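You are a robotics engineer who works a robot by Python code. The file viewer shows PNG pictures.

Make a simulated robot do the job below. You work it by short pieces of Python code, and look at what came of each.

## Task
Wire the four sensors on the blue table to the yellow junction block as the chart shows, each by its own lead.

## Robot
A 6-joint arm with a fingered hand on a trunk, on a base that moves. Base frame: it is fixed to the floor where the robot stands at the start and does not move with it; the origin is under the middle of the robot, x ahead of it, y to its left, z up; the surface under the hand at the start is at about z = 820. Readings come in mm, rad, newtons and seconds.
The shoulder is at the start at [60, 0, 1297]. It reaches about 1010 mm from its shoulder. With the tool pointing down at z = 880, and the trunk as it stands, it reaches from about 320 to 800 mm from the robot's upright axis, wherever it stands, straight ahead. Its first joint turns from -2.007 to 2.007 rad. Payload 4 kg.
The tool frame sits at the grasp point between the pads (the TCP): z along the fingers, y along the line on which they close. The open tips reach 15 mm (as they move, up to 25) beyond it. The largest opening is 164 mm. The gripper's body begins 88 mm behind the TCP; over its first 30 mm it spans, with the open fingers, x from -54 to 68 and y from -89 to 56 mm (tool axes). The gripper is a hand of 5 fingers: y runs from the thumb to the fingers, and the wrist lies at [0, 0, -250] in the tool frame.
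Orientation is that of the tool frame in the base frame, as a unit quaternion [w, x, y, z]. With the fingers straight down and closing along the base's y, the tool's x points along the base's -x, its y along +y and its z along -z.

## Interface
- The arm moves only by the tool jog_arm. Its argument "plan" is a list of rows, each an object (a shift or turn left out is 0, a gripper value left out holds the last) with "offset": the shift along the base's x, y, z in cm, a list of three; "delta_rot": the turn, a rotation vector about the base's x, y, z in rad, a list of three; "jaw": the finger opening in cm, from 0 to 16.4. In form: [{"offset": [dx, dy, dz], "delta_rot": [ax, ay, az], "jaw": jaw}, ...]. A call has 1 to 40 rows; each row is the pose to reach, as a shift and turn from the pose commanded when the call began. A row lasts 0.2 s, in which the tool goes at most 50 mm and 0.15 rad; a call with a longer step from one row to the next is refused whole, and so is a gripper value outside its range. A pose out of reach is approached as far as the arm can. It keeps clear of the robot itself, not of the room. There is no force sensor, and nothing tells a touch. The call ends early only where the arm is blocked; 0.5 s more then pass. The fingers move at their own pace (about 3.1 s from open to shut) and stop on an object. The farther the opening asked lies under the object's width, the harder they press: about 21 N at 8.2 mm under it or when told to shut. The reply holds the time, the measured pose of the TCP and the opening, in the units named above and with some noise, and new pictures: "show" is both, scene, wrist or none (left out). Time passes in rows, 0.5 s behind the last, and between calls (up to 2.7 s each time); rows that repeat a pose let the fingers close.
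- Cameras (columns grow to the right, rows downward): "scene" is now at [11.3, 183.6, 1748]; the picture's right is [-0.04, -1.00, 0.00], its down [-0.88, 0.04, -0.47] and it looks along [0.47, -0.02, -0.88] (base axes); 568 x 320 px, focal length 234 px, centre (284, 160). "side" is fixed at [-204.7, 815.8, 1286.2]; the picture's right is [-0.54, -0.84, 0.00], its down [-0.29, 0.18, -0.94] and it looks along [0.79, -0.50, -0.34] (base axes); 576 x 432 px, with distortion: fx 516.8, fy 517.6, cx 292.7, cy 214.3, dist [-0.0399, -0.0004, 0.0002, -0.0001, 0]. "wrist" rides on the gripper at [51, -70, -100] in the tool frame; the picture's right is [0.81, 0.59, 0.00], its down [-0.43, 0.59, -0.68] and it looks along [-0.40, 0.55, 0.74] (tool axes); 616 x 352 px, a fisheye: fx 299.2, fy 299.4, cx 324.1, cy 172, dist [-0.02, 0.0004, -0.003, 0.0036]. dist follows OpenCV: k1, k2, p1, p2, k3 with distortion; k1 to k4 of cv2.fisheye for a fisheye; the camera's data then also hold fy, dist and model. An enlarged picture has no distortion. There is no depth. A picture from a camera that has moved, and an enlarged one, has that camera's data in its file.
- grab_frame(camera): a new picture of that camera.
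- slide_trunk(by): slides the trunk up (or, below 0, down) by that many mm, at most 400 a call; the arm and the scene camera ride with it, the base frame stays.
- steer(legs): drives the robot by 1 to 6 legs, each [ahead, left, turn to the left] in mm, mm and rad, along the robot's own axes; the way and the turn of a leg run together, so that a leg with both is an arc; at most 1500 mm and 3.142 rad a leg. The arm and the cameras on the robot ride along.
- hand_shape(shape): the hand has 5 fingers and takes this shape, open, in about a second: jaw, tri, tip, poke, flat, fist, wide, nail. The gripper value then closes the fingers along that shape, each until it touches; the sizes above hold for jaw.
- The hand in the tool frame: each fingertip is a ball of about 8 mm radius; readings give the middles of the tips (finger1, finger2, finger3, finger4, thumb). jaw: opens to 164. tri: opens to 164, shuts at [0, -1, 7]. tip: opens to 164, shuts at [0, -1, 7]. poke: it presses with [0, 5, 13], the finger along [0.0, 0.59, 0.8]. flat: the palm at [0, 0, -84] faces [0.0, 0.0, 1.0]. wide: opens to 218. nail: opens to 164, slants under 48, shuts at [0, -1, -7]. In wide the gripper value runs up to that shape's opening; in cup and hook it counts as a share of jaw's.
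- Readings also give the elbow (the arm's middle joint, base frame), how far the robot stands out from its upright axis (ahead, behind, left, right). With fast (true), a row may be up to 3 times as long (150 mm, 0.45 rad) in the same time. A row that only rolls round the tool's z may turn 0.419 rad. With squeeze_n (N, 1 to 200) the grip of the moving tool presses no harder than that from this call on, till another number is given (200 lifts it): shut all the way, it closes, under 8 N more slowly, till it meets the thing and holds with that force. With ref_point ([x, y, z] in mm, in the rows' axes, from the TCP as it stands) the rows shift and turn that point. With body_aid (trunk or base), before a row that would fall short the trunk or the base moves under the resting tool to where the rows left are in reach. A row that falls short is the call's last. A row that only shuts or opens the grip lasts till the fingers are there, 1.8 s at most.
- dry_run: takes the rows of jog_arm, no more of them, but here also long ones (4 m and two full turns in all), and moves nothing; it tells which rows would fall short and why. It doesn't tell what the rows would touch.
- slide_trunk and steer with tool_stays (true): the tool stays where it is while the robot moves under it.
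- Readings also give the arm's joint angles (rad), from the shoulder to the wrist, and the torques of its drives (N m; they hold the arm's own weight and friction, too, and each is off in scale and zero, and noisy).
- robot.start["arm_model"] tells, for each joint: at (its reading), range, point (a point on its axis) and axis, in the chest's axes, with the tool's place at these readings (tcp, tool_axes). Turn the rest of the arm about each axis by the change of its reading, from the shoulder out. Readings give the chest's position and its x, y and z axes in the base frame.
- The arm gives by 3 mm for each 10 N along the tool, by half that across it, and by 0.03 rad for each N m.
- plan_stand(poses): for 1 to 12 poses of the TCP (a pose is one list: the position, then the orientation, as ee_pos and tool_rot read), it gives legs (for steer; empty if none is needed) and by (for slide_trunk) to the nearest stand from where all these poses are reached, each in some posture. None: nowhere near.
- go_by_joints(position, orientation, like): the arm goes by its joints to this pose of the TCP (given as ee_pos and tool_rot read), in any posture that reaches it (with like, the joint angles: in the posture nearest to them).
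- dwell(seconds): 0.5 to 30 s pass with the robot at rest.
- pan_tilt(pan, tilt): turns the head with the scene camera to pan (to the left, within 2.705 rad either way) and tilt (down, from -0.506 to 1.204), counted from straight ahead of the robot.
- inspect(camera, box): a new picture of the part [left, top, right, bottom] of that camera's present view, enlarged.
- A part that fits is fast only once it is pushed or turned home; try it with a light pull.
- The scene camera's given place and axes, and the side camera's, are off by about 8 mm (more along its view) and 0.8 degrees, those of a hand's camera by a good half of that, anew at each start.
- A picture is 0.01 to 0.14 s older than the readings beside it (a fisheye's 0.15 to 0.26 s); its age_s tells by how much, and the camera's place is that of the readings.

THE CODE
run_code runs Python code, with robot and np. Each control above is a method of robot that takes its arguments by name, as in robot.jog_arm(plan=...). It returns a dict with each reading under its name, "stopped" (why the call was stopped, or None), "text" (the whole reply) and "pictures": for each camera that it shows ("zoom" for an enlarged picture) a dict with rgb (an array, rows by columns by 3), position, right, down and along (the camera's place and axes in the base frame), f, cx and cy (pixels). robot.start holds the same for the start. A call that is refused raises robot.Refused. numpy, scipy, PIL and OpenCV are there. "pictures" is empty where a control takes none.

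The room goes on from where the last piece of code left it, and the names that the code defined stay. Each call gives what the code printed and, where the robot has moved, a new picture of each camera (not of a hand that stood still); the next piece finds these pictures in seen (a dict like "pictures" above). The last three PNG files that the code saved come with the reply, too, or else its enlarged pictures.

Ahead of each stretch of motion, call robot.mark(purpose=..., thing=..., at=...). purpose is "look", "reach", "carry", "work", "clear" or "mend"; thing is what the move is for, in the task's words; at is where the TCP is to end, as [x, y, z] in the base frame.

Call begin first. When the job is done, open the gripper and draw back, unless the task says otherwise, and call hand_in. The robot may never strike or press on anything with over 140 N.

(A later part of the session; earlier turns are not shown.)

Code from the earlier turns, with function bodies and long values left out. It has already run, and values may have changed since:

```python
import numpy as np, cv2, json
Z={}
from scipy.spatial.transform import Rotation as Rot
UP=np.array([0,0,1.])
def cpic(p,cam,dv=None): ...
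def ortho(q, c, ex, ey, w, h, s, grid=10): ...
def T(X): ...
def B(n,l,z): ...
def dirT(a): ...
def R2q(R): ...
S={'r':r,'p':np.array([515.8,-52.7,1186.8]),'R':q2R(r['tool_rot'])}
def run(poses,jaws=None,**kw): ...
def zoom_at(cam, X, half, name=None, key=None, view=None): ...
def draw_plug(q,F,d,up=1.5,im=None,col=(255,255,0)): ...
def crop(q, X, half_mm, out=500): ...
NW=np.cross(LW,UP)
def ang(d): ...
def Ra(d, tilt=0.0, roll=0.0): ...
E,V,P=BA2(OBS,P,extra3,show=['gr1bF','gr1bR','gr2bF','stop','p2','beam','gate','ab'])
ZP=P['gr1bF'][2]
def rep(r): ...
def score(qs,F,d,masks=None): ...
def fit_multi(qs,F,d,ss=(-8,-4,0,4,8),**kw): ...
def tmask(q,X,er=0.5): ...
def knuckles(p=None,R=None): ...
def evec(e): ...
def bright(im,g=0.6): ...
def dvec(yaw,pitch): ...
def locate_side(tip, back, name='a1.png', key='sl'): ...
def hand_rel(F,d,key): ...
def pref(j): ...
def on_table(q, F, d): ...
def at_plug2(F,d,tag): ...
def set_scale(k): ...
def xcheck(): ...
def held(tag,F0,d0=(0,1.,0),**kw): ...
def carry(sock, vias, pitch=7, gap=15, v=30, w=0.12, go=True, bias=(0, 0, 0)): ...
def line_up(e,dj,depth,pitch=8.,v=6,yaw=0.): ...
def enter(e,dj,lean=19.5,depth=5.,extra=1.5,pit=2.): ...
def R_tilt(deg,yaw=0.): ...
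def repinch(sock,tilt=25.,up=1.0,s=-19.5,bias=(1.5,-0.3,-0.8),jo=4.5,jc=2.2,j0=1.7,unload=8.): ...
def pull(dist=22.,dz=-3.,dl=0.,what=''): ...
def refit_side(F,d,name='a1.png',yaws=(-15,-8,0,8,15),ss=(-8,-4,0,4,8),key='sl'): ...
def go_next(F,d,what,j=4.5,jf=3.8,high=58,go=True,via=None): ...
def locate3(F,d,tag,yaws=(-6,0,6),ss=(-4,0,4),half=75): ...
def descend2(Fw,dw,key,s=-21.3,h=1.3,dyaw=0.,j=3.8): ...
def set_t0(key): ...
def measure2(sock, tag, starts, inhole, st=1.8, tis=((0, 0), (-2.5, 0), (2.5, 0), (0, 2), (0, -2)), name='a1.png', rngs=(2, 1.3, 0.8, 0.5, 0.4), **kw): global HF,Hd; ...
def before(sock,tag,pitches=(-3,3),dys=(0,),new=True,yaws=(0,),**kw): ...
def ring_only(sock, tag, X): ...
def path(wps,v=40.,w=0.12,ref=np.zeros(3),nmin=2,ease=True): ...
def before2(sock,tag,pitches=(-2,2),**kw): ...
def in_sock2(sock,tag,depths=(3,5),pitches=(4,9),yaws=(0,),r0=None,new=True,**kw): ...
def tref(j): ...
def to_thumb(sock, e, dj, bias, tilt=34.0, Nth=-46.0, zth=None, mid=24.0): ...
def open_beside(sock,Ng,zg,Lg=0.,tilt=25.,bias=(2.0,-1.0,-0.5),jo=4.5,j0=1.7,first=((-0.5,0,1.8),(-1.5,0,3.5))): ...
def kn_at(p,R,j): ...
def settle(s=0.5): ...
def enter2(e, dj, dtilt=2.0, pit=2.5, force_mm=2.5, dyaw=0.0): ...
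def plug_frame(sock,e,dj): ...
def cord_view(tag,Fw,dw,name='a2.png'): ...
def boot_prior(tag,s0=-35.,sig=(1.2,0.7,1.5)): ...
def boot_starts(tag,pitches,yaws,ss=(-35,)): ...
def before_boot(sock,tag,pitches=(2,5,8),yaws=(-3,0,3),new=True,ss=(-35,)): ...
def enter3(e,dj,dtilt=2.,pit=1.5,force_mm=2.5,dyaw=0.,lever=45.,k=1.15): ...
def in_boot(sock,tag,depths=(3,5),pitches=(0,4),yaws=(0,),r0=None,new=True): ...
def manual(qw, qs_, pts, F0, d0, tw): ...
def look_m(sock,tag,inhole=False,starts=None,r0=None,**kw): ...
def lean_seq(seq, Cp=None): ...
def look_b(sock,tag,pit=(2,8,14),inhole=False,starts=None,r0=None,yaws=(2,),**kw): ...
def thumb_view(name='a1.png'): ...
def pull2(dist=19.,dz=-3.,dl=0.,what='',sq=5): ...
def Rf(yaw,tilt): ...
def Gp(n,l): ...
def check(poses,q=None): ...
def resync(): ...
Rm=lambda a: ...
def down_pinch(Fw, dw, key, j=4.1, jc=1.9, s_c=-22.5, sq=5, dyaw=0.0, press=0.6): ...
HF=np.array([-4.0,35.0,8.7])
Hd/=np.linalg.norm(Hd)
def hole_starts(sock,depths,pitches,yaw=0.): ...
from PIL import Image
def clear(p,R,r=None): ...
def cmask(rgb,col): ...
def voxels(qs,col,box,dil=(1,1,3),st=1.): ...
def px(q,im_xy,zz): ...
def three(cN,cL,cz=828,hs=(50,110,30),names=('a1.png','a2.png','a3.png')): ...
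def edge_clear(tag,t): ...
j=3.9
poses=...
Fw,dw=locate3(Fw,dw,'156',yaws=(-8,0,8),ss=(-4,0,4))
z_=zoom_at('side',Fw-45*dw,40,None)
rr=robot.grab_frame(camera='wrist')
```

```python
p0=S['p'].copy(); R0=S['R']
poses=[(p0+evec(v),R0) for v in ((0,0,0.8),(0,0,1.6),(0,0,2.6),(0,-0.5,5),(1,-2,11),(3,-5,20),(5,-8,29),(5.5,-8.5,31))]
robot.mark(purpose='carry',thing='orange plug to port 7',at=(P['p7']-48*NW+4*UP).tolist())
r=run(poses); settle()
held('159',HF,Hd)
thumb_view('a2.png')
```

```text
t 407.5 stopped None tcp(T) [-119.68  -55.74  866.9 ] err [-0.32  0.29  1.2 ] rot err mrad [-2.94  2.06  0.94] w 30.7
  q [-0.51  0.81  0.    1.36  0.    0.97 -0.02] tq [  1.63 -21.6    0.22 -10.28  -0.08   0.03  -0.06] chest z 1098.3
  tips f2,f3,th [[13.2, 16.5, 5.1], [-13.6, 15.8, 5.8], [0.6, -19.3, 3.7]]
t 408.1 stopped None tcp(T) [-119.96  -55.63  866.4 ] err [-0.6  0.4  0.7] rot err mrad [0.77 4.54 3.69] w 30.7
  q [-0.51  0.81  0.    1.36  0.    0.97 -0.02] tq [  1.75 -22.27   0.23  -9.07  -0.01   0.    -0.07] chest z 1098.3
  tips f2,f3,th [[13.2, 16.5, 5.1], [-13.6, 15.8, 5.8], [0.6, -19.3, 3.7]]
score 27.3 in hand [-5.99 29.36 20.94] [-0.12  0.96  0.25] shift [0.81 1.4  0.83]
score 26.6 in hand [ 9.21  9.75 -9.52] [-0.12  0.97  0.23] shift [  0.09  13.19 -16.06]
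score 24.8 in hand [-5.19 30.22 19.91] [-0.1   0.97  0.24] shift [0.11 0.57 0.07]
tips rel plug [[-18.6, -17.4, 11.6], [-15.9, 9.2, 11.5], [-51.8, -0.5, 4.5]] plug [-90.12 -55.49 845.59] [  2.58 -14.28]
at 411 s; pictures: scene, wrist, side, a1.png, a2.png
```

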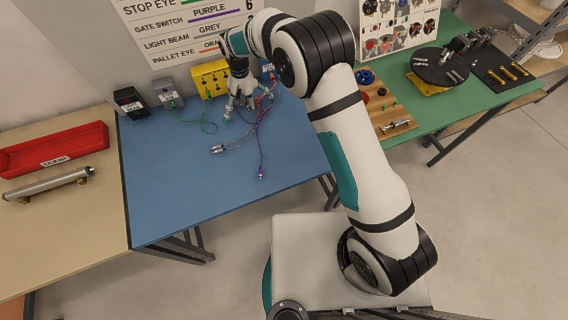

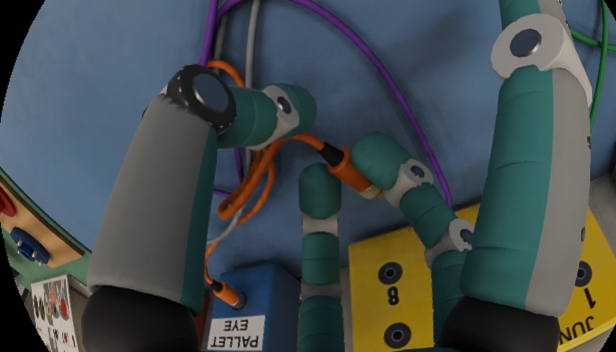

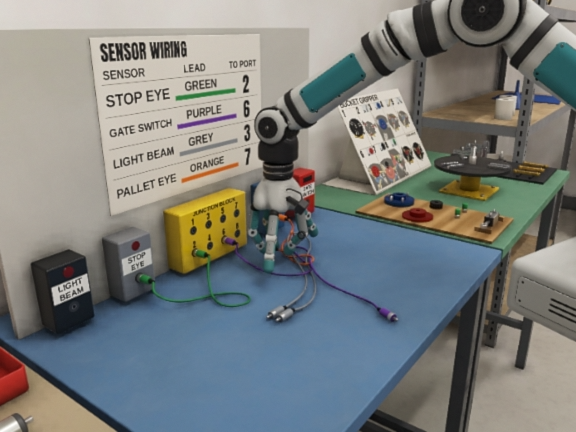

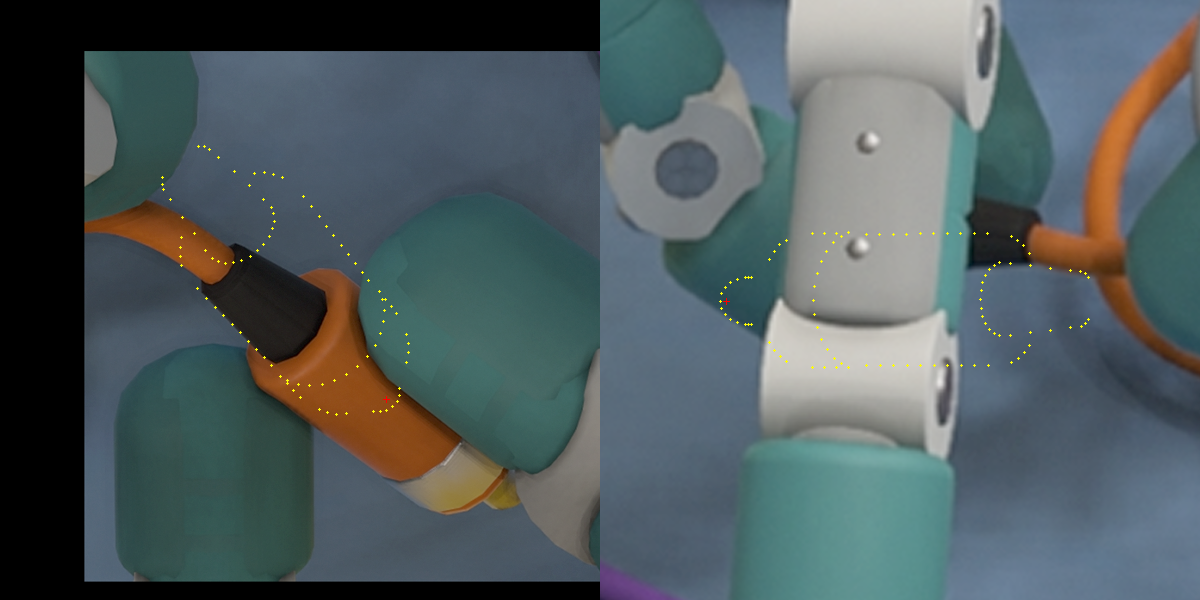

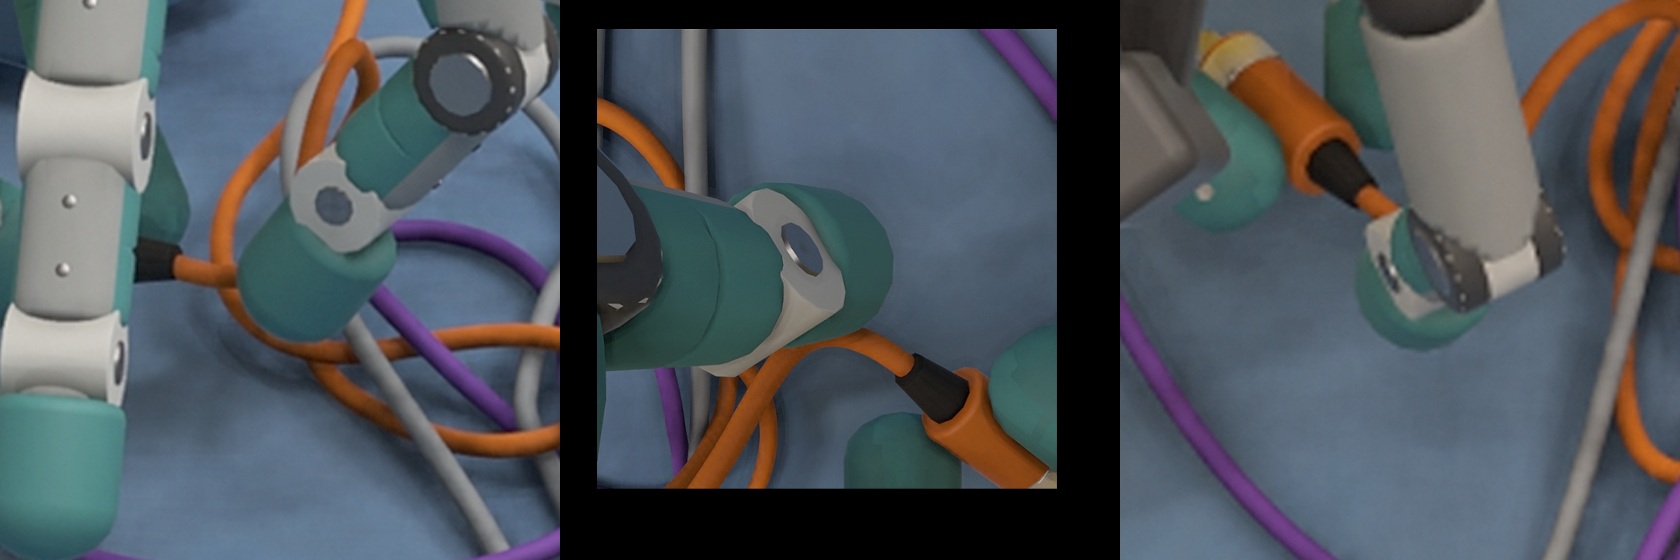

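```python
HF=np.array([2.69,39.,7.07]); Hd=np.array([0.17,0.985,0.]); Hd/=np.linalg.norm(Hd)
def R_for(yaw,pitch,roll=0.):
    # hand orientation that gives the held plug this yaw and pitch
    d=dvec(yaw,pitch); Rw=Ra(dirT(yaw),np.radians(pitch),np.radians(roll))
    y=Hd/np.linalg.norm(Hd); z=np.array([0,0,1.])-y*y[2]; z/=np.linalg.norm(z); Rh=np.array([np.cross(y,z),y,z]).T
    return Rw@Rh.T
for yaw_ in (0,3,5):
    for pit in (8,10,12):
        R=R_for(yaw_,pit); p=P['p7']+2*NW-R@(HF+10*Hd); print(yaw_,pit,clear(p,R),knuckles(p,R).round(1),ang(R@Hd))
```

```text
0 8 ('block', np.float64(-1.3)) [  3.3  -6.2 -19. ] [0. 8.]
0 10 ('block', np.float64(0.1)) [  1.7  -6.7 -18.9] [-0. 10.]
0 12 ('block', np.float64(1.3)) [  0.1  -7.2 -18.7] [ 0. 12.]
3 8 ('block', np.float64(0.1)) [  1.9  -7.3 -19.7] [3. 8.]
3 10 ('block', np.float64(1.4)) [  0.3  -7.8 -19.6] [ 3. 10.]
3 12 ('block', np.float64(2.6)) [ -1.3  -8.3 -19.4] [ 3. 12.]
5 8 ('block', np.float64(1.0)) [  0.9  -8.  -20.1] [5. 8.]
5 10 ('block', np.float64(2.2)) [ -0.7  -8.5 -20. ] [ 5. 10.]
5 12 ('block', np.float64(3.5)) [ -2.3  -9.  -19.9] [ 5. 12.]
at 411 s; pictures: none, as the robot has not moved
```

```python
ref=HF+10*Hd; Rp=R_for(3,9)
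poses=path([(B(-45,-56,895),R_for(10,5)),(P['p7']+evec((-18,0,-1.5)),Rp),(P['p7']+evec((-9,0,0)),Rp)],v=14,w=0.08,ref=ref)
check(poses); cl=[clear(*q_) for q_ in poses]; print(cl); assert min(c[1] for c in cl)>2
r=run(poses); S['free']=S['r']
e,dj,t=look_m('p7','160')
thumb_view('a2.png')
```

```text
9 rows; q min [-0.51  0.78  0.    1.23 -0.02  0.9  -0.  ] max [-0.49  0.82  0.    1.36  0.01  0.96  0.26] step [0.   0.02 0.   0.04 0.01 0.02 0.06]
[('plug_p6', np.float64(32.0)), ('plug_p6', np.float64(31.1)), ('plug_p6', np.float64(31.6)), ('plug_p6', np.float64(32.8)), ('plug_p6', np.float64(33.1)), ('block', np.float64(26.5)), ('block', np.float64(17.5)), ('block', np.float64(12.0)), ('block', np.float64(10.9))]
t 414.7 stopped None tcp(T) [-57.67 -61.47 910.6 ] err [ 1.07  0.91 -1.51] rot err mrad [-1.35  5.7   6.69] w 21.4
  q [-0.49  0.81  0.    1.23 -0.01  0.94  0.25] tq [  2.04 -22.89  -0.37  -9.64  -0.03  -0.3   -0.01] chest z 1098.3
  tips f2,f3,th [[11.9, 15.3, 6.5], [-11.0, 14.9, 6.0], [0.1, -19.3, 6.1]]
ring [734.25  -1.15  -0.25]
score 34.5 tip-socket [-8.89  8.73  1.89] yaw,pitch [13.99 13.13] shift [-0.45 -1.37 -0.67]
score 33.3 tip-socket [-9.21  9.28  2.48] yaw,pitch [15.07 14.18] shift [-0.96 -1.13 -0.35]
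score 32.1 tip-socket [-8.13  8.35  3.36] yaw,pitch [15.51 17.92] shift [-0.22 -1.47 -0.78]
in hand [ 9.9  37.27  3.44] [ 0.34  0.94 -0.08] tips rel plug [[-20.1, -9.4, -1.7], [-28.3, 11.9, 0.1], [-56.5, -10.4, 1.6]]
knuckles [-10.09 -18.52 -29.85] tilt 9.0 true-cmd [ 1.96 -0.66 -2.07]
at 415 s; pictures: scene, wrist, side, a1.png, a2.png
```

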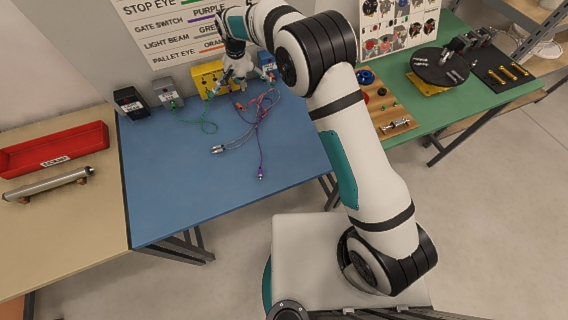

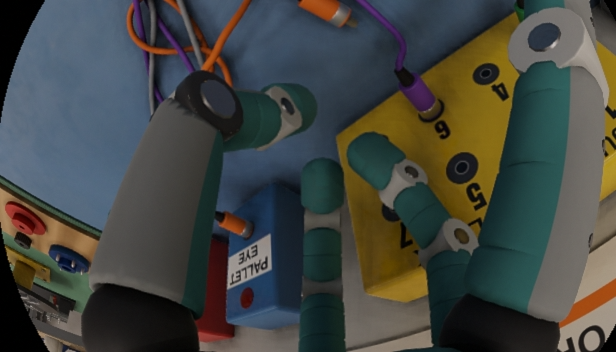

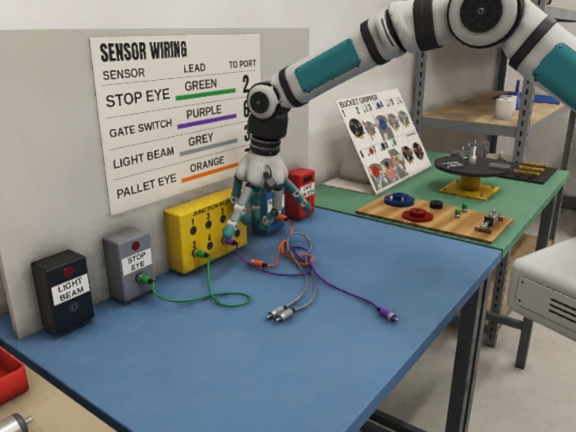

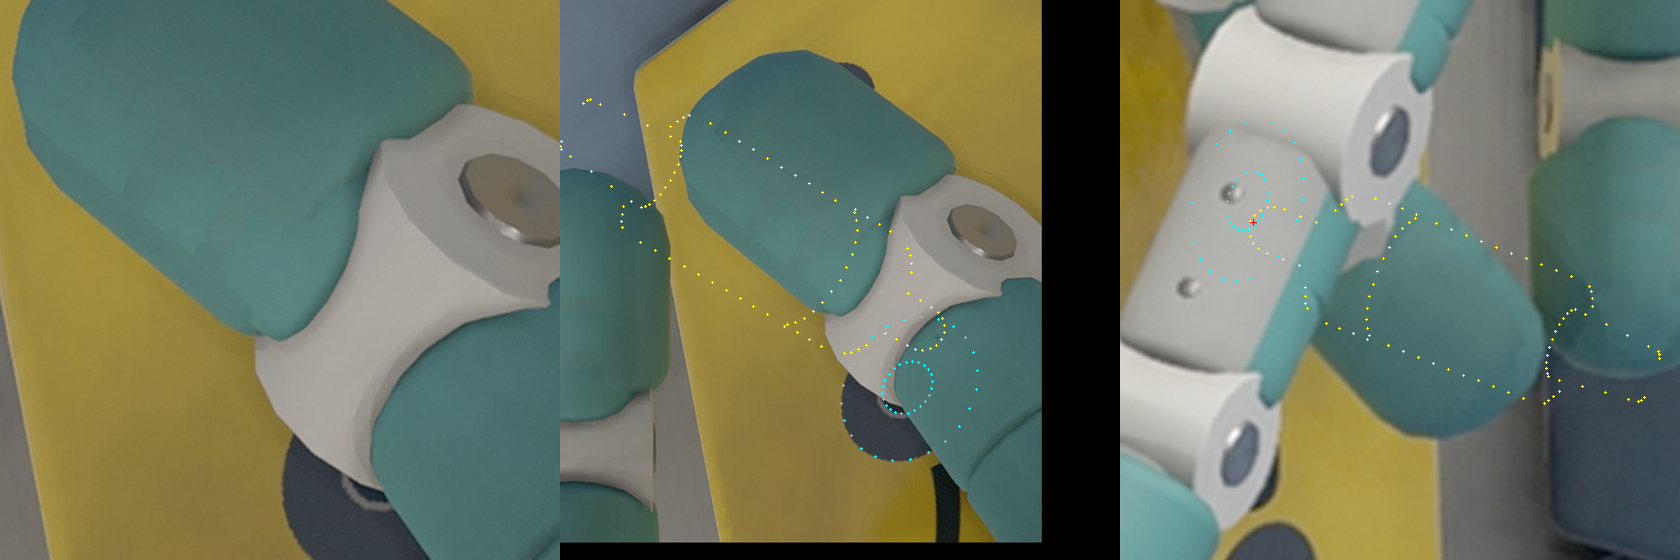

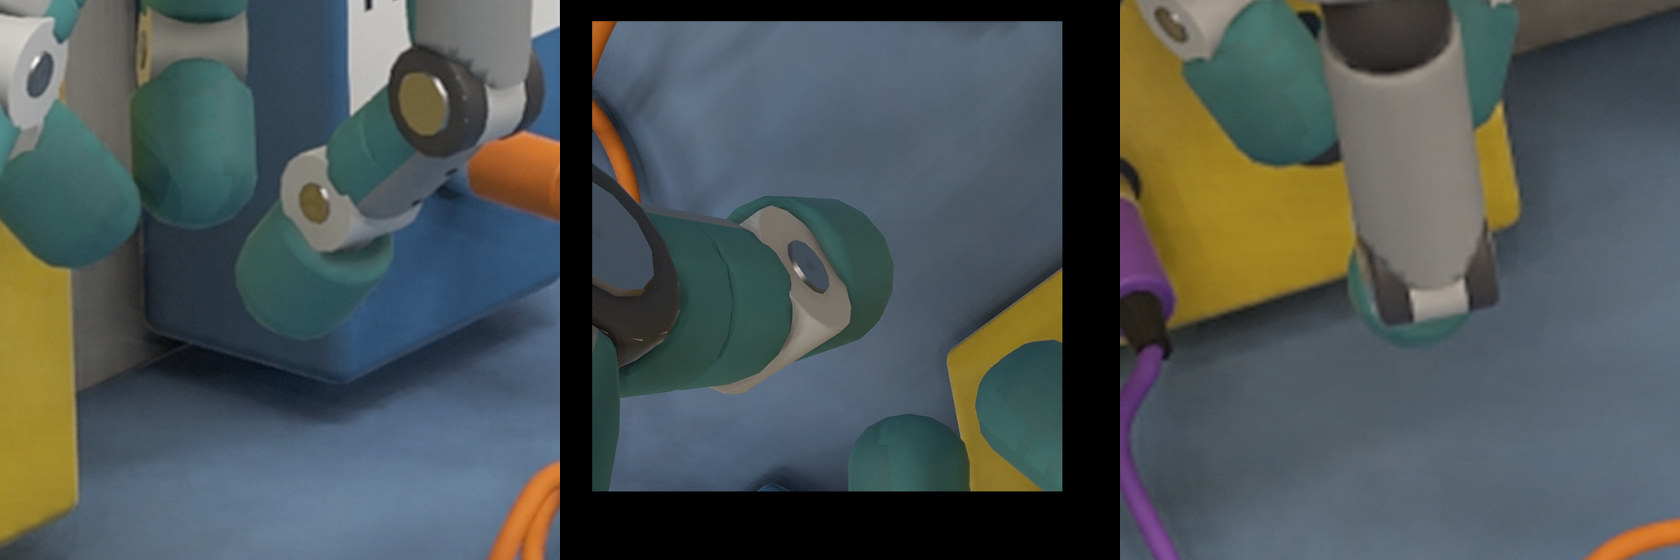

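```python
F,d=locate_side((249,262),(266,265),name='a1.png')
qs3=three(*T(F-30*d)[:2],828,hs=(40,90,26),names=('a2.png',None,'a3.png'))
```

```text
score 70 [-66.13 -29.34 827.47] [15.01  0.  ]
at 415 s; pictures: a1.png, a2.png, a3.png
```

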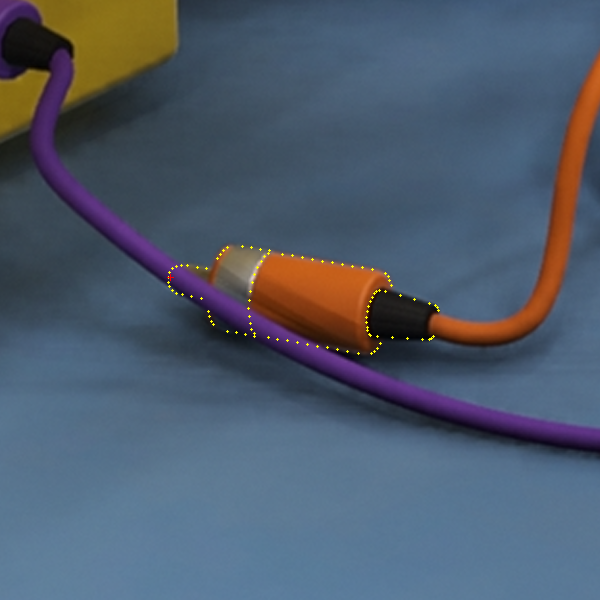

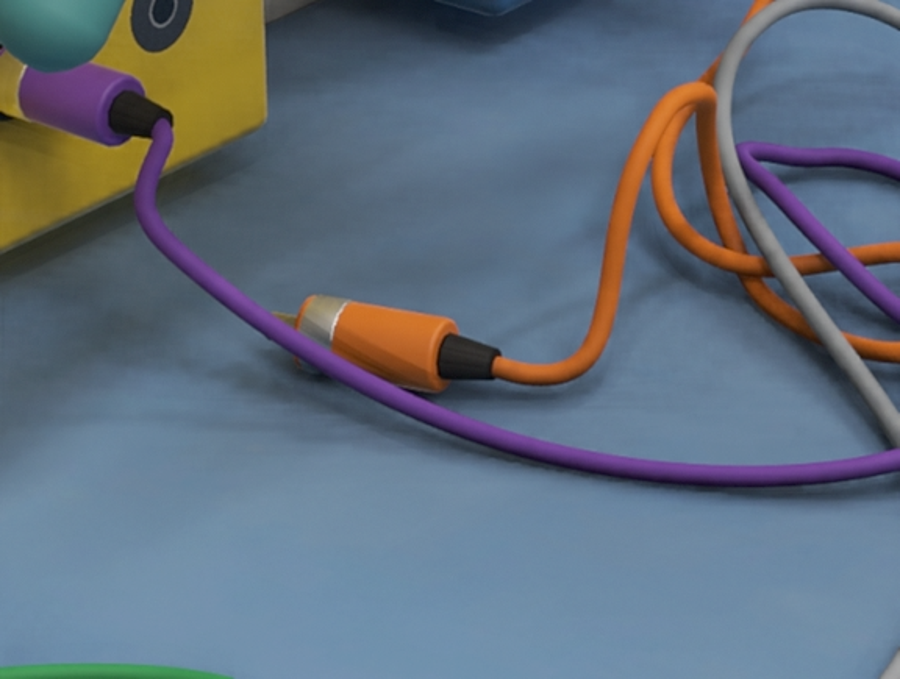

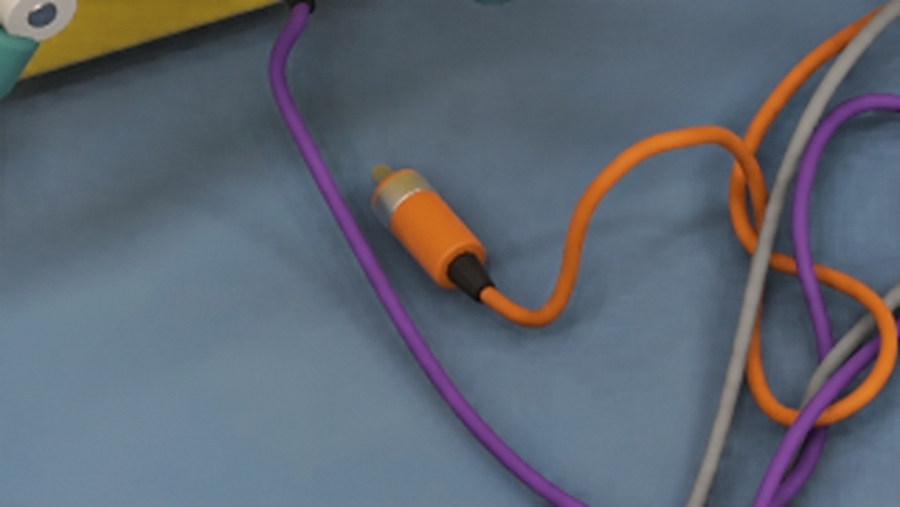

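```python
j=3.7; yw=ang(d)[0]; Xh=F-20*d+2*np.cross(d,UP); Xh[2]=829+19
poses=path([(B(-72,-50,890),Rf(0,4)),(Xh+evec((0,0,12)),Rf(yw-8,1)),(Xh,Rf(yw-8,0))],v=20,w=0.1,ref=pref(j))
check(poses); cl=[clear(*q_,r=S['r148']) for q_ in poses]; print(cl); assert min(c[1] for c in cl[1:])>2
robot.mark(purpose='reach',thing='orange plug for port 7',at=poses[-1][0].tolist())
r=run(poses,[None,j]+[None]*(len(poses)-2),squeeze_n=8)
Fw,dw=locate3(F,d,'161',yaws=(-6,0,6),ss=(-4,0,4))
def plug_plan(Fw,dw,name='a2.png'):
    # top view along the plug (pin up), from the scene and the wrist camera; grid 10 mm, centre line = axis, centre row s=-40
    ims=[]
    for cam,h_ in (('scene',22),('wrist',110)):
        q=cpic(zoom_at(cam,Fw-40*dw,h_,None),cam); ims.append(bright(ortho(q,Fw-40*dw-2.5*UP,np.cross(dw,UP),-dw,90,120,6,grid=10),0.8))
    Image.fromarray(np.hstack(ims)).save(name)
plug_plan(Fw,dw)
```

```text
7 rows; q min [-0.53  0.8   0.    1.26 -0.02  0.95  0.05] max [-0.5   0.88  0.    1.31 -0.    0.99  0.24] step [0.01 0.03 0.   0.03 0.01 0.01 0.08]
[('block', np.float64(17.4)), ('plug_p6', np.float64(24.3)), ('plug_p6', np.float64(21.8)), ('plug_p6', np.float64(19.9)), ('plug_p6', np.float64(17.3)), ('plug_p6', np.float64(15.4)), ('plug_p6', np.float64(15.1))]
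t 416.6 stopped None tcp(T) [-106.48  -38.19  855.  ] err [-0.33  0.87  0.2 ] rot err mrad [-1.36  5.49  5.32] w 36.7
  q [-0.53  0.88  0.    1.27  0.    1.    0.04] tq [  1.19 -23.45   0.11  -9.7    0.    -0.11   0.08] chest z 1098.3
  tips f2,f3,th [[15.7, 21.5, 7.3], [-14.4, 20.5, 6.0], [0.3, -26.8, 6.8]]
score 55 free dz 1.7
wrist [-67.99 -28.75 827.47] [15.02  0.  ] rel guess [-1.65 -1.05  0.  ] picture-command [-0.39  1.24  0.02] picture-reading [-0.06  0.37 -0.18]
at 417 s; pictures: scene, wrist, side, a1.png, a2.png
```

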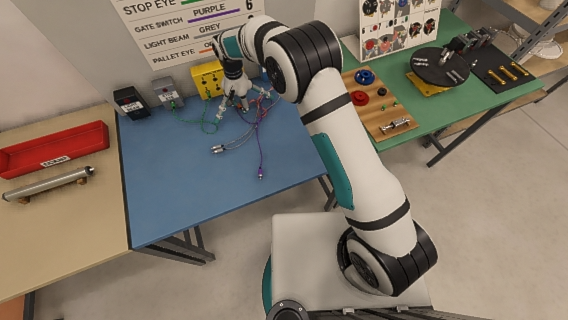

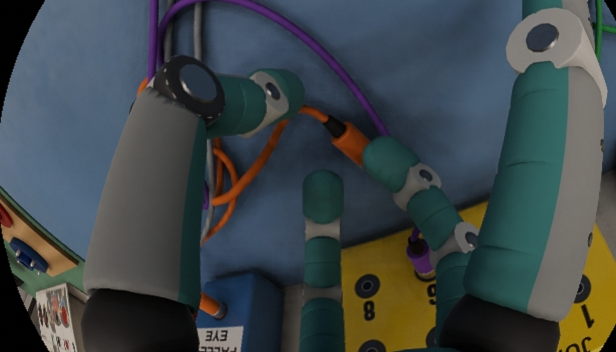

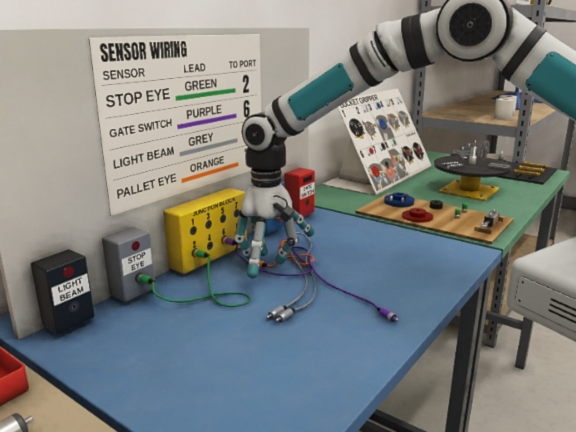

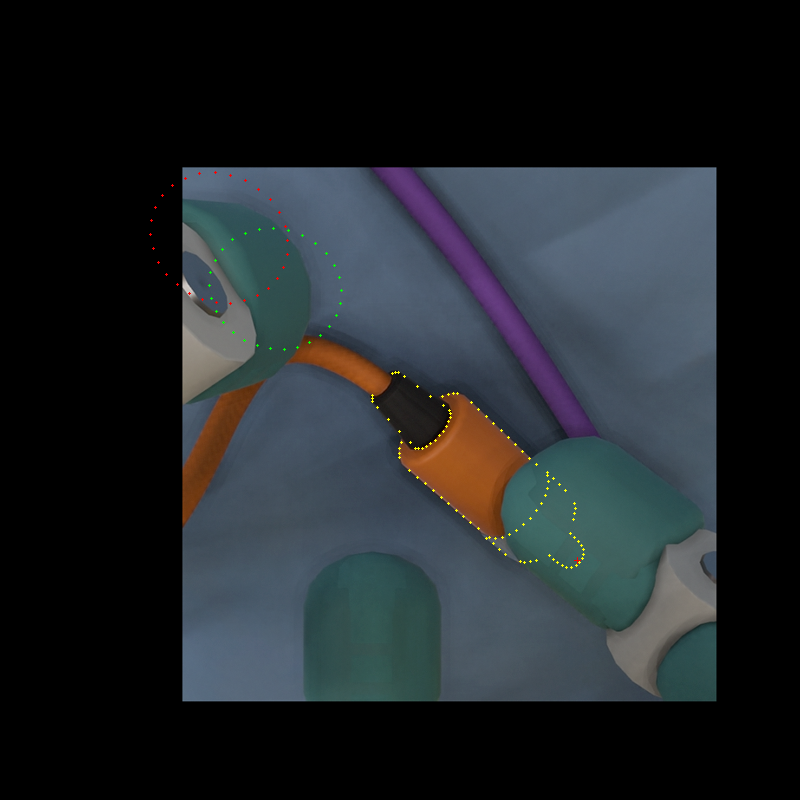

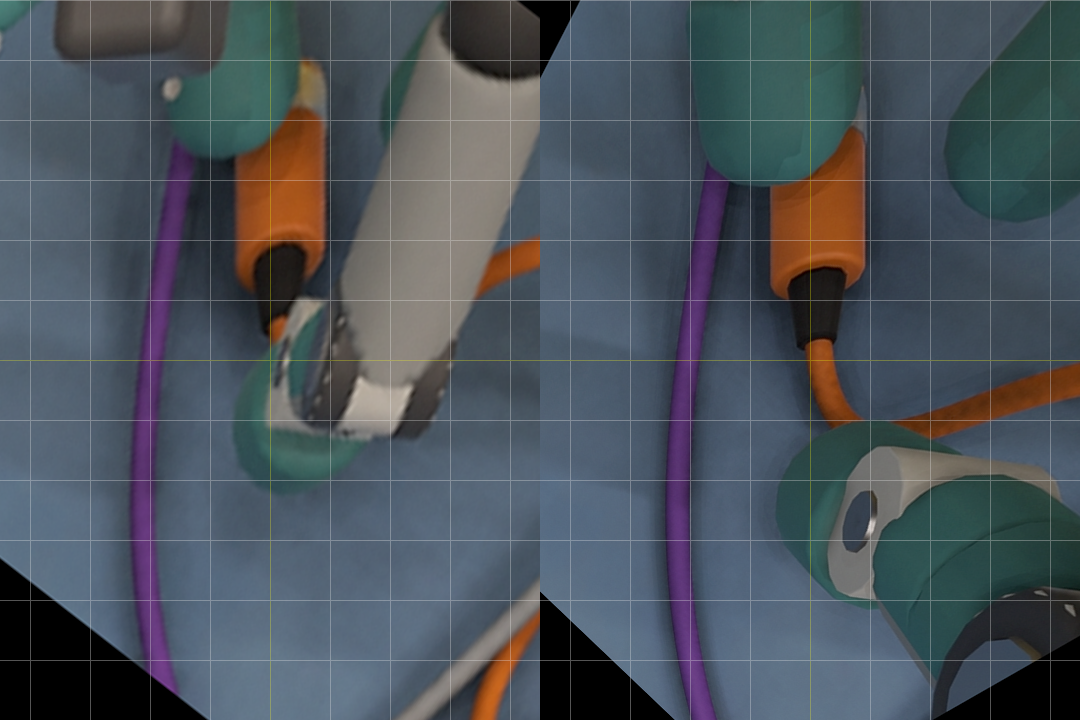

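```python
r=down_pinch(Fw+2*np.cross(dw,UP),dw,'w161',j=3.7,jc=2.2,s_c=-21.5,sq=7,dyaw=2.)
settle(1.5)
Fw2,dw2=at_plug2(Fw+1.5*np.cross(dw,UP)-2*dw,Rot.from_rotvec(UP*np.radians(-4)).apply(dw),'162')
thumb_view('a2.png')
```

```text
move [ -2.19   1.1  -19.59]
7 rows; q min [-0.53  0.88  0.    1.28 -0.    0.96  0.01] max [-0.53  0.9   0.    1.28 -0.    0.98  0.02] step [0.   0.01 0.   0.   0.   0.01 0.02]
t 419.4 stopped None tcp(T) [-107.86  -40.98  834.6 ] err [ 0.01  0.45 -0.61] rot err mrad [-5.47 -1.46  2.66] w 24.4
  q [-0.53  0.9   0.    1.29 -0.    0.95  0.01] tq [  1.4  -23.76   0.4   -9.44  -0.13  -0.04  -0.08] chest z 1098.3
  tips f2,f3,th [[13.5, 12.9, 5.3], [-13.5, 11.9, 4.6], [0.0, -13.6, 3.2]]
t 420.9 stopped None tcp(T) [-108.47  -41.18  836.1 ] err [-0.6   0.25  0.89] rot err mrad [-4.46  0.27  5.39] w 22.9
  q [-0.53  0.89  0.    1.29 -0.    0.95  0.01] tq [  1.77 -21.42  -0.22  -8.33  -0.05  -0.4   -0.12] chest z 1098.4
  tips f2,f3,th [[12.8, 14.8, 7.5], [-13.1, 16.3, 6.9], [0.6, -18.5, 6.1]]
score 22 free dz -1.2
tips rel plug (s,right,up) [[-23.5, -11.8, 1.6], [-20.3, 13.9, 2.3], [-56.0, 2.5, 3.1]] in hand [-0.52 37.52  9.18] [-0.07  1.   -0.  ]
reading: tips rel side estimate [[-25.1, -9.5, 1.1], [-24.3, 16.4, 1.7], [-58.7, 1.7, 2.6]]
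at 421 s; pictures: scene, wrist, side, a1.png, a2.png
```

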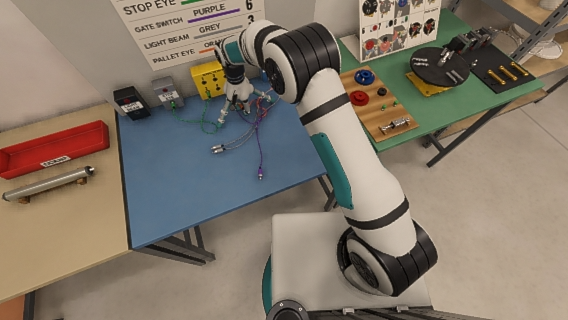

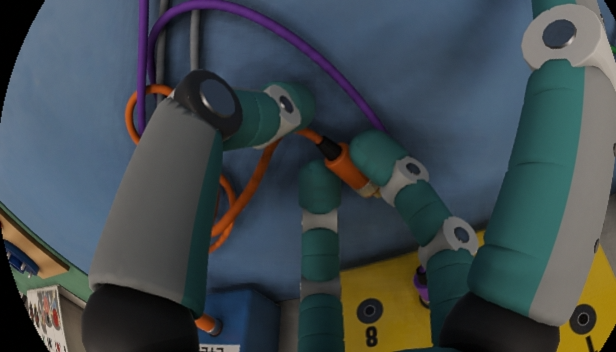

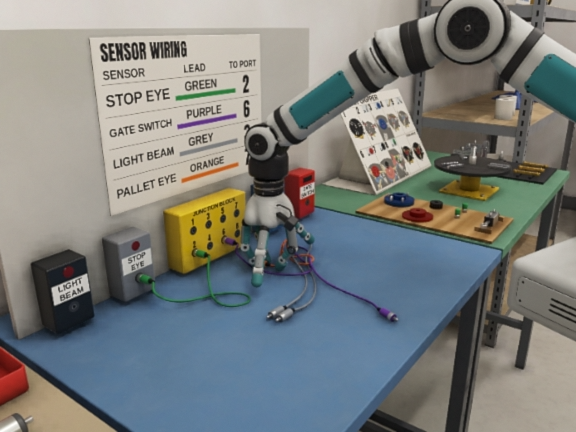

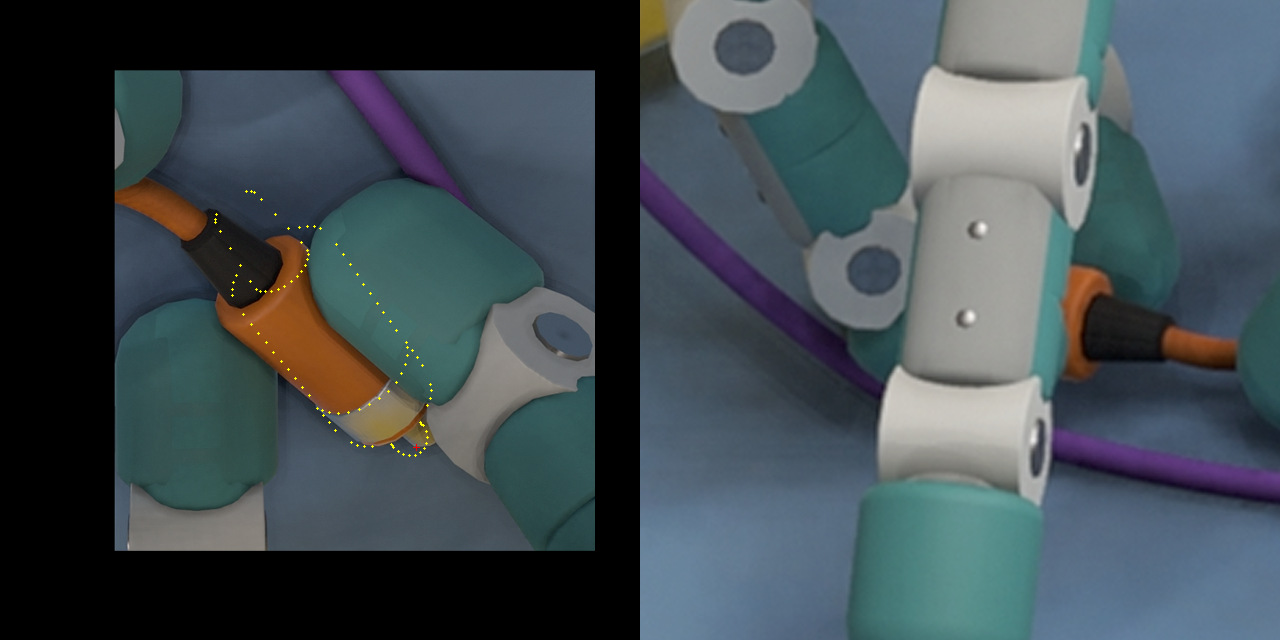

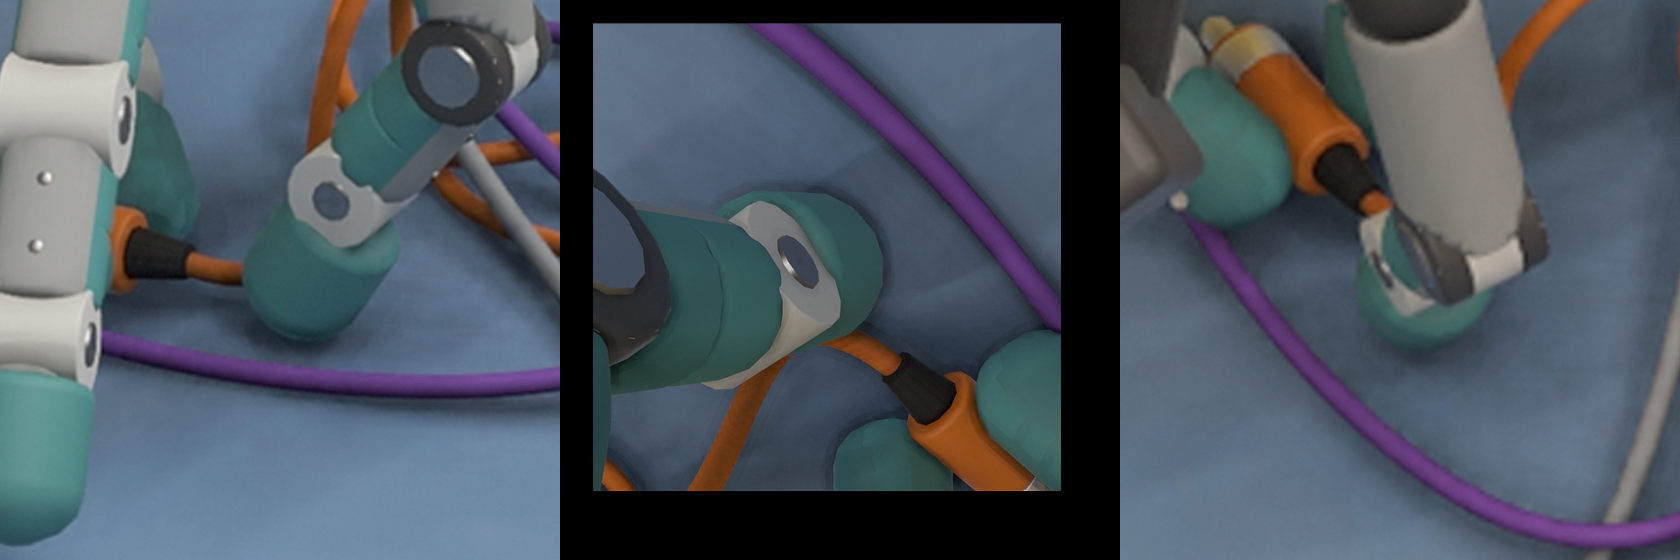

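```python
def refit_table(tag,F,d,yaws=(-8,-4,0,4,8),lats=(-2,0,2),name='a1.png'):
    q=cpic(Z['w'+tag],'wrist'); m=tmask(q,F); best=None
    for dy in yaws:
        for la in lats:
            d0=Rot.from_rotvec(UP*np.radians(dy)).apply(d)
            F1,d1=fit_multi([q],F-22*d+22*d0+la*np.cross(d,UP),d0,ss=(-2,2),flat=True,z=ZP,masks=[m],skip=('pin','tip')); sc=score([q],F1,d1,[m])
            if best is None or sc>best[0]: best=(sc,F1,d1)
    Fw,dw=on_table(q,best[1],best[2]); hand_rel(Fw,dw,'w'+tag)
    c=crop(q,Fw-18*dw,40,640); c['rgb']=bright(c['rgb'],0.7); Image.fromarray(draw_plug(c,Fw,dw,1)).save(name); return Fw,dw
Fw2,dw2=refit_table('162',Fw2,Rot.from_rotvec(UP*np.radians(8)).apply(dw2))
print(HF,Hd)
```

```text
score 53 free dz 0.5
tips rel plug (s,right,up) [[-21.2, -14.3, 1.6], [-22.4, 11.7, 2.3], [-55.6, -5.5, 3.1]] in hand [ 0.79 37.37  9.17] [ 0.1   0.99 -0.  ]
[ 9.9  37.27  3.44] [ 0.34  0.94 -0.08]
at 421 s; pictures: a1.png
```

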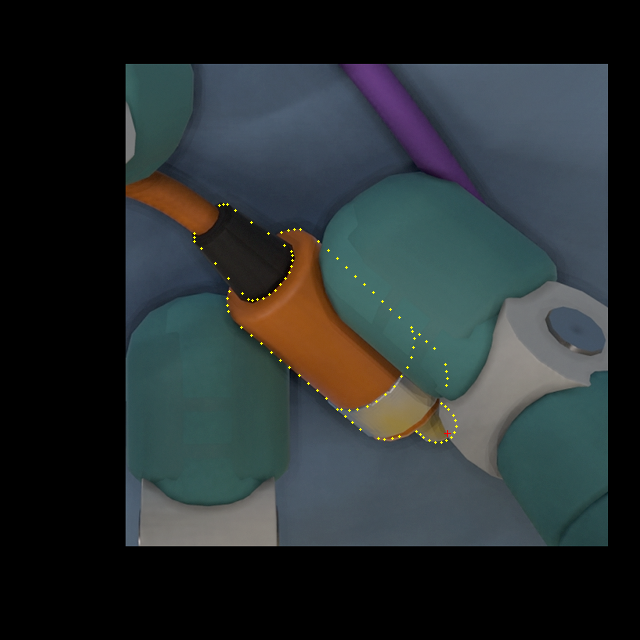

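```python
HF=np.array([0.79,37.37,9.0]); Hd=np.array([0.1,0.995,0.]); Hd/=np.linalg.norm(Hd)
p0=S['p'].copy(); R0=S['R']
pa=[(p0+evec(v),R0) for v in ((0,0,0.8),(0,0,1.8),(0,-0.3,3.5),(0,-1.5,7))]
S['p']=pa[-1][0]; ref=HF+10*Hd
pb=path([(B(-50,-52,858),R_for(6,3))],v=7,w=0.05,ref=ref); S['p']=p0
poses=pa+pb; check(poses); cl=[clear(*q_) for q_ in poses]; print(min(c[1] for c in cl)); assert min(c[1] for c in cl)>2
robot.mark(purpose='carry',thing='orange plug to port 7',at=(P['p7']-48*NW+4*UP).tolist())
r=run(poses,squeeze_n=8)
held('163',HF,Hd)
```

```text
11 rows; q min [-0.53  0.85  0.    1.28 -0.    0.94  0.01] max [-0.51  0.9   0.    1.3   0.    0.97  0.14] step [0.   0.01 0.   0.01 0.   0.01 0.03]
12.6
t 423.6 stopped None tcp(T) [-98.23 -54.49 864.1 ] err [-0.52 -0.44 -0.41] rot err mrad [-0.38  6.41  3.35] w 23.3
  q [-0.51  0.84  0.    1.31 -0.    0.94  0.14] tq [  1.47 -22.34   0.41  -9.95  -0.08  -0.13  -0.1 ] chest z 1098.3
  tips f2,f3,th [[11.9, 15.4, 6.8], [-12.0, 14.8, 6.6], [0.6, -18.5, 6.1]]
score 77.0 in hand [-0.54 38.59 10.27] [0.04 1.   0.01] shift [ 0.7  -0.07  1.6 ]
score 76.7 in hand [-0.61 38.59 10.32] [0.04 1.   0.01] shift [ 0.7  -0.07  1.61]
score 75.1 in hand [-0.58 38.59 10.3 ] [0.04 1.   0.01] shift [ 0.69 -0.06  1.61]
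tips rel plug [[-22.7, -13.5, 3.2], [-24.3, 10.4, 3.4], [-57.0, -3.7, 3.5]] plug [-59.32 -54.55 855.29] [2.93 2.06]
at 424 s; pictures: scene, wrist, side, a1.png
```

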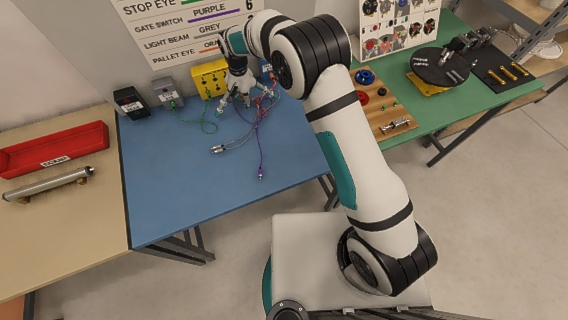

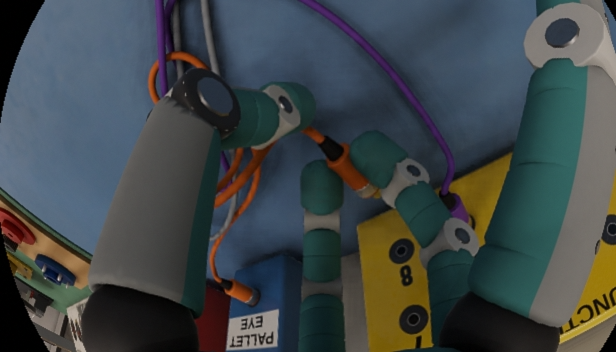

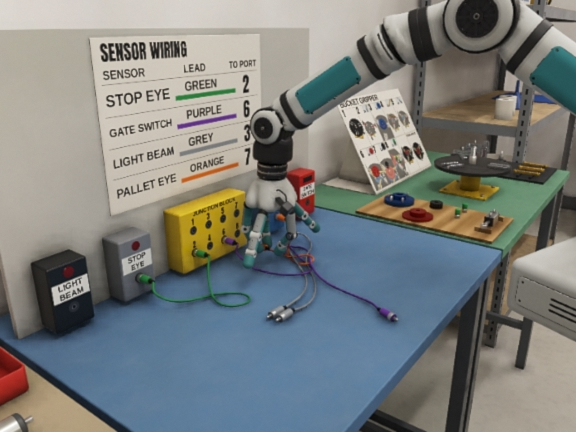

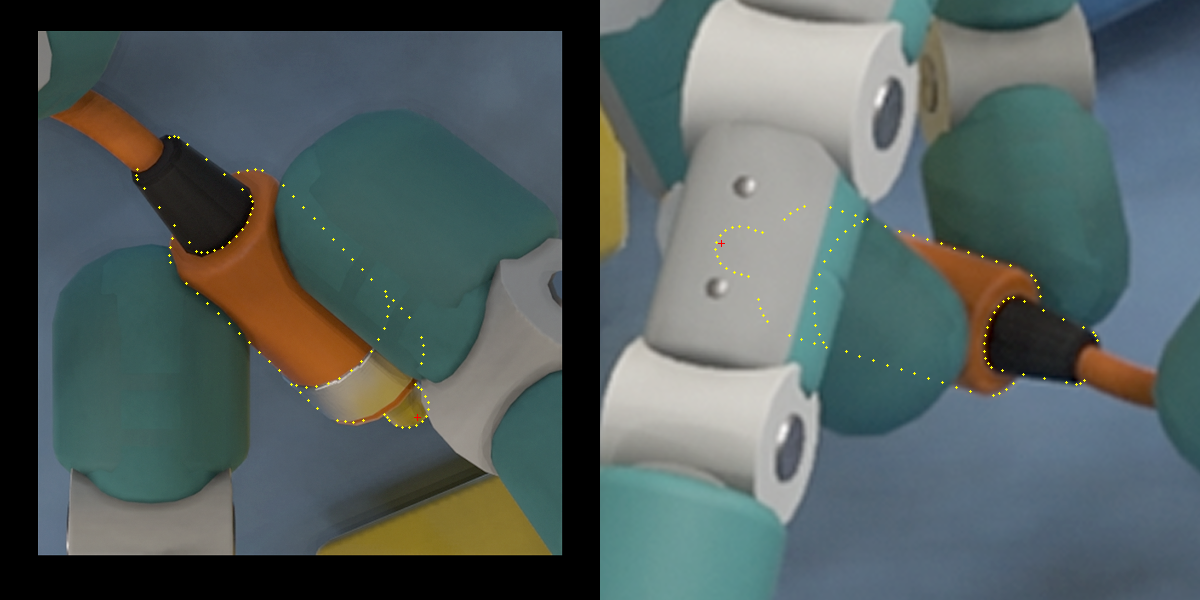

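```python
HF=np.array([-0.4,37.8,8.9]); Hd=np.array([0.04,1,0.01]); Hd/=np.linalg.norm(Hd)
ref=HF+10*Hd; Rp=R_for(1,8)
poses=path([(B(-28,-60,893),R_for(2,6)),(P['p7']+evec((-14,0,-1.5)),Rp),(P['p7']+evec((-7,0,0)),Rp)],v=9,w=0.05,ref=ref)
check(poses); cl=[clear(*q_) for q_ in poses]; print(min(c[1] for c in cl)); assert min(c[1] for c in cl)>2
r=run(poses); S['free']=S['r']
e,dj,t=look_m('p7','164')
thumb_view('a2.png')
```

```text
11 rows; q min [-0.51  0.81  0.    1.21 -0.02  0.93  0.14] max [-0.49  0.84  0.    1.3  -0.    0.96  0.17] step [0.   0.01 0.   0.02 0.   0.01 0.01]
12.4
t 426.0 stopped None tcp(T) [-55.73 -63.71 913.3 ] err [ 0.06 -0.99 -1.26] rot err mrad [-4.46  6.92  3.52] w 23.9
  q [-0.49  0.83  0.    1.2  -0.02  0.97  0.16] tq [  1.39 -23.38   0.21  -9.71  -0.14  -0.24  -0.02] chest z 1098.3
  tips f2,f3,th [[11.9, 14.9, 6.0], [-12.1, 14.8, 5.4], [0.6, -18.5, 6.1]]
ring [888.    -0.85  -1.3 ]
score 83.7 tip-socket [-6.15  0.59 -0.57] yaw,pitch [3.55 8.  ] shift [ 3.1  -1.87 -3.23]
score 82.1 tip-socket [-8.39  0.57 -0.94] yaw,pitch [2.74 7.27] shift [-1.44  0.   -0.51]
score 80.1 tip-socket [-6.01 -0.31 -2.18] yaw,pitch [2.19 5.66] shift [ 3.22 -1.89 -3.26]
in hand [ 2.44 34.51  4.63] [0.08 1.   0.  ] tips rel plug [[-18.8, -11.0, -1.5], [-20.8, 12.9, -0.7], [-53.0, -2.5, -1.6]]
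knuckles [ -6.31 -14.63 -25.67] tilt 8.6 true-cmd [ 4.69 -2.82 -4.02]
at 426 s; pictures: scene, wrist, side, a1.png, a2.png
```

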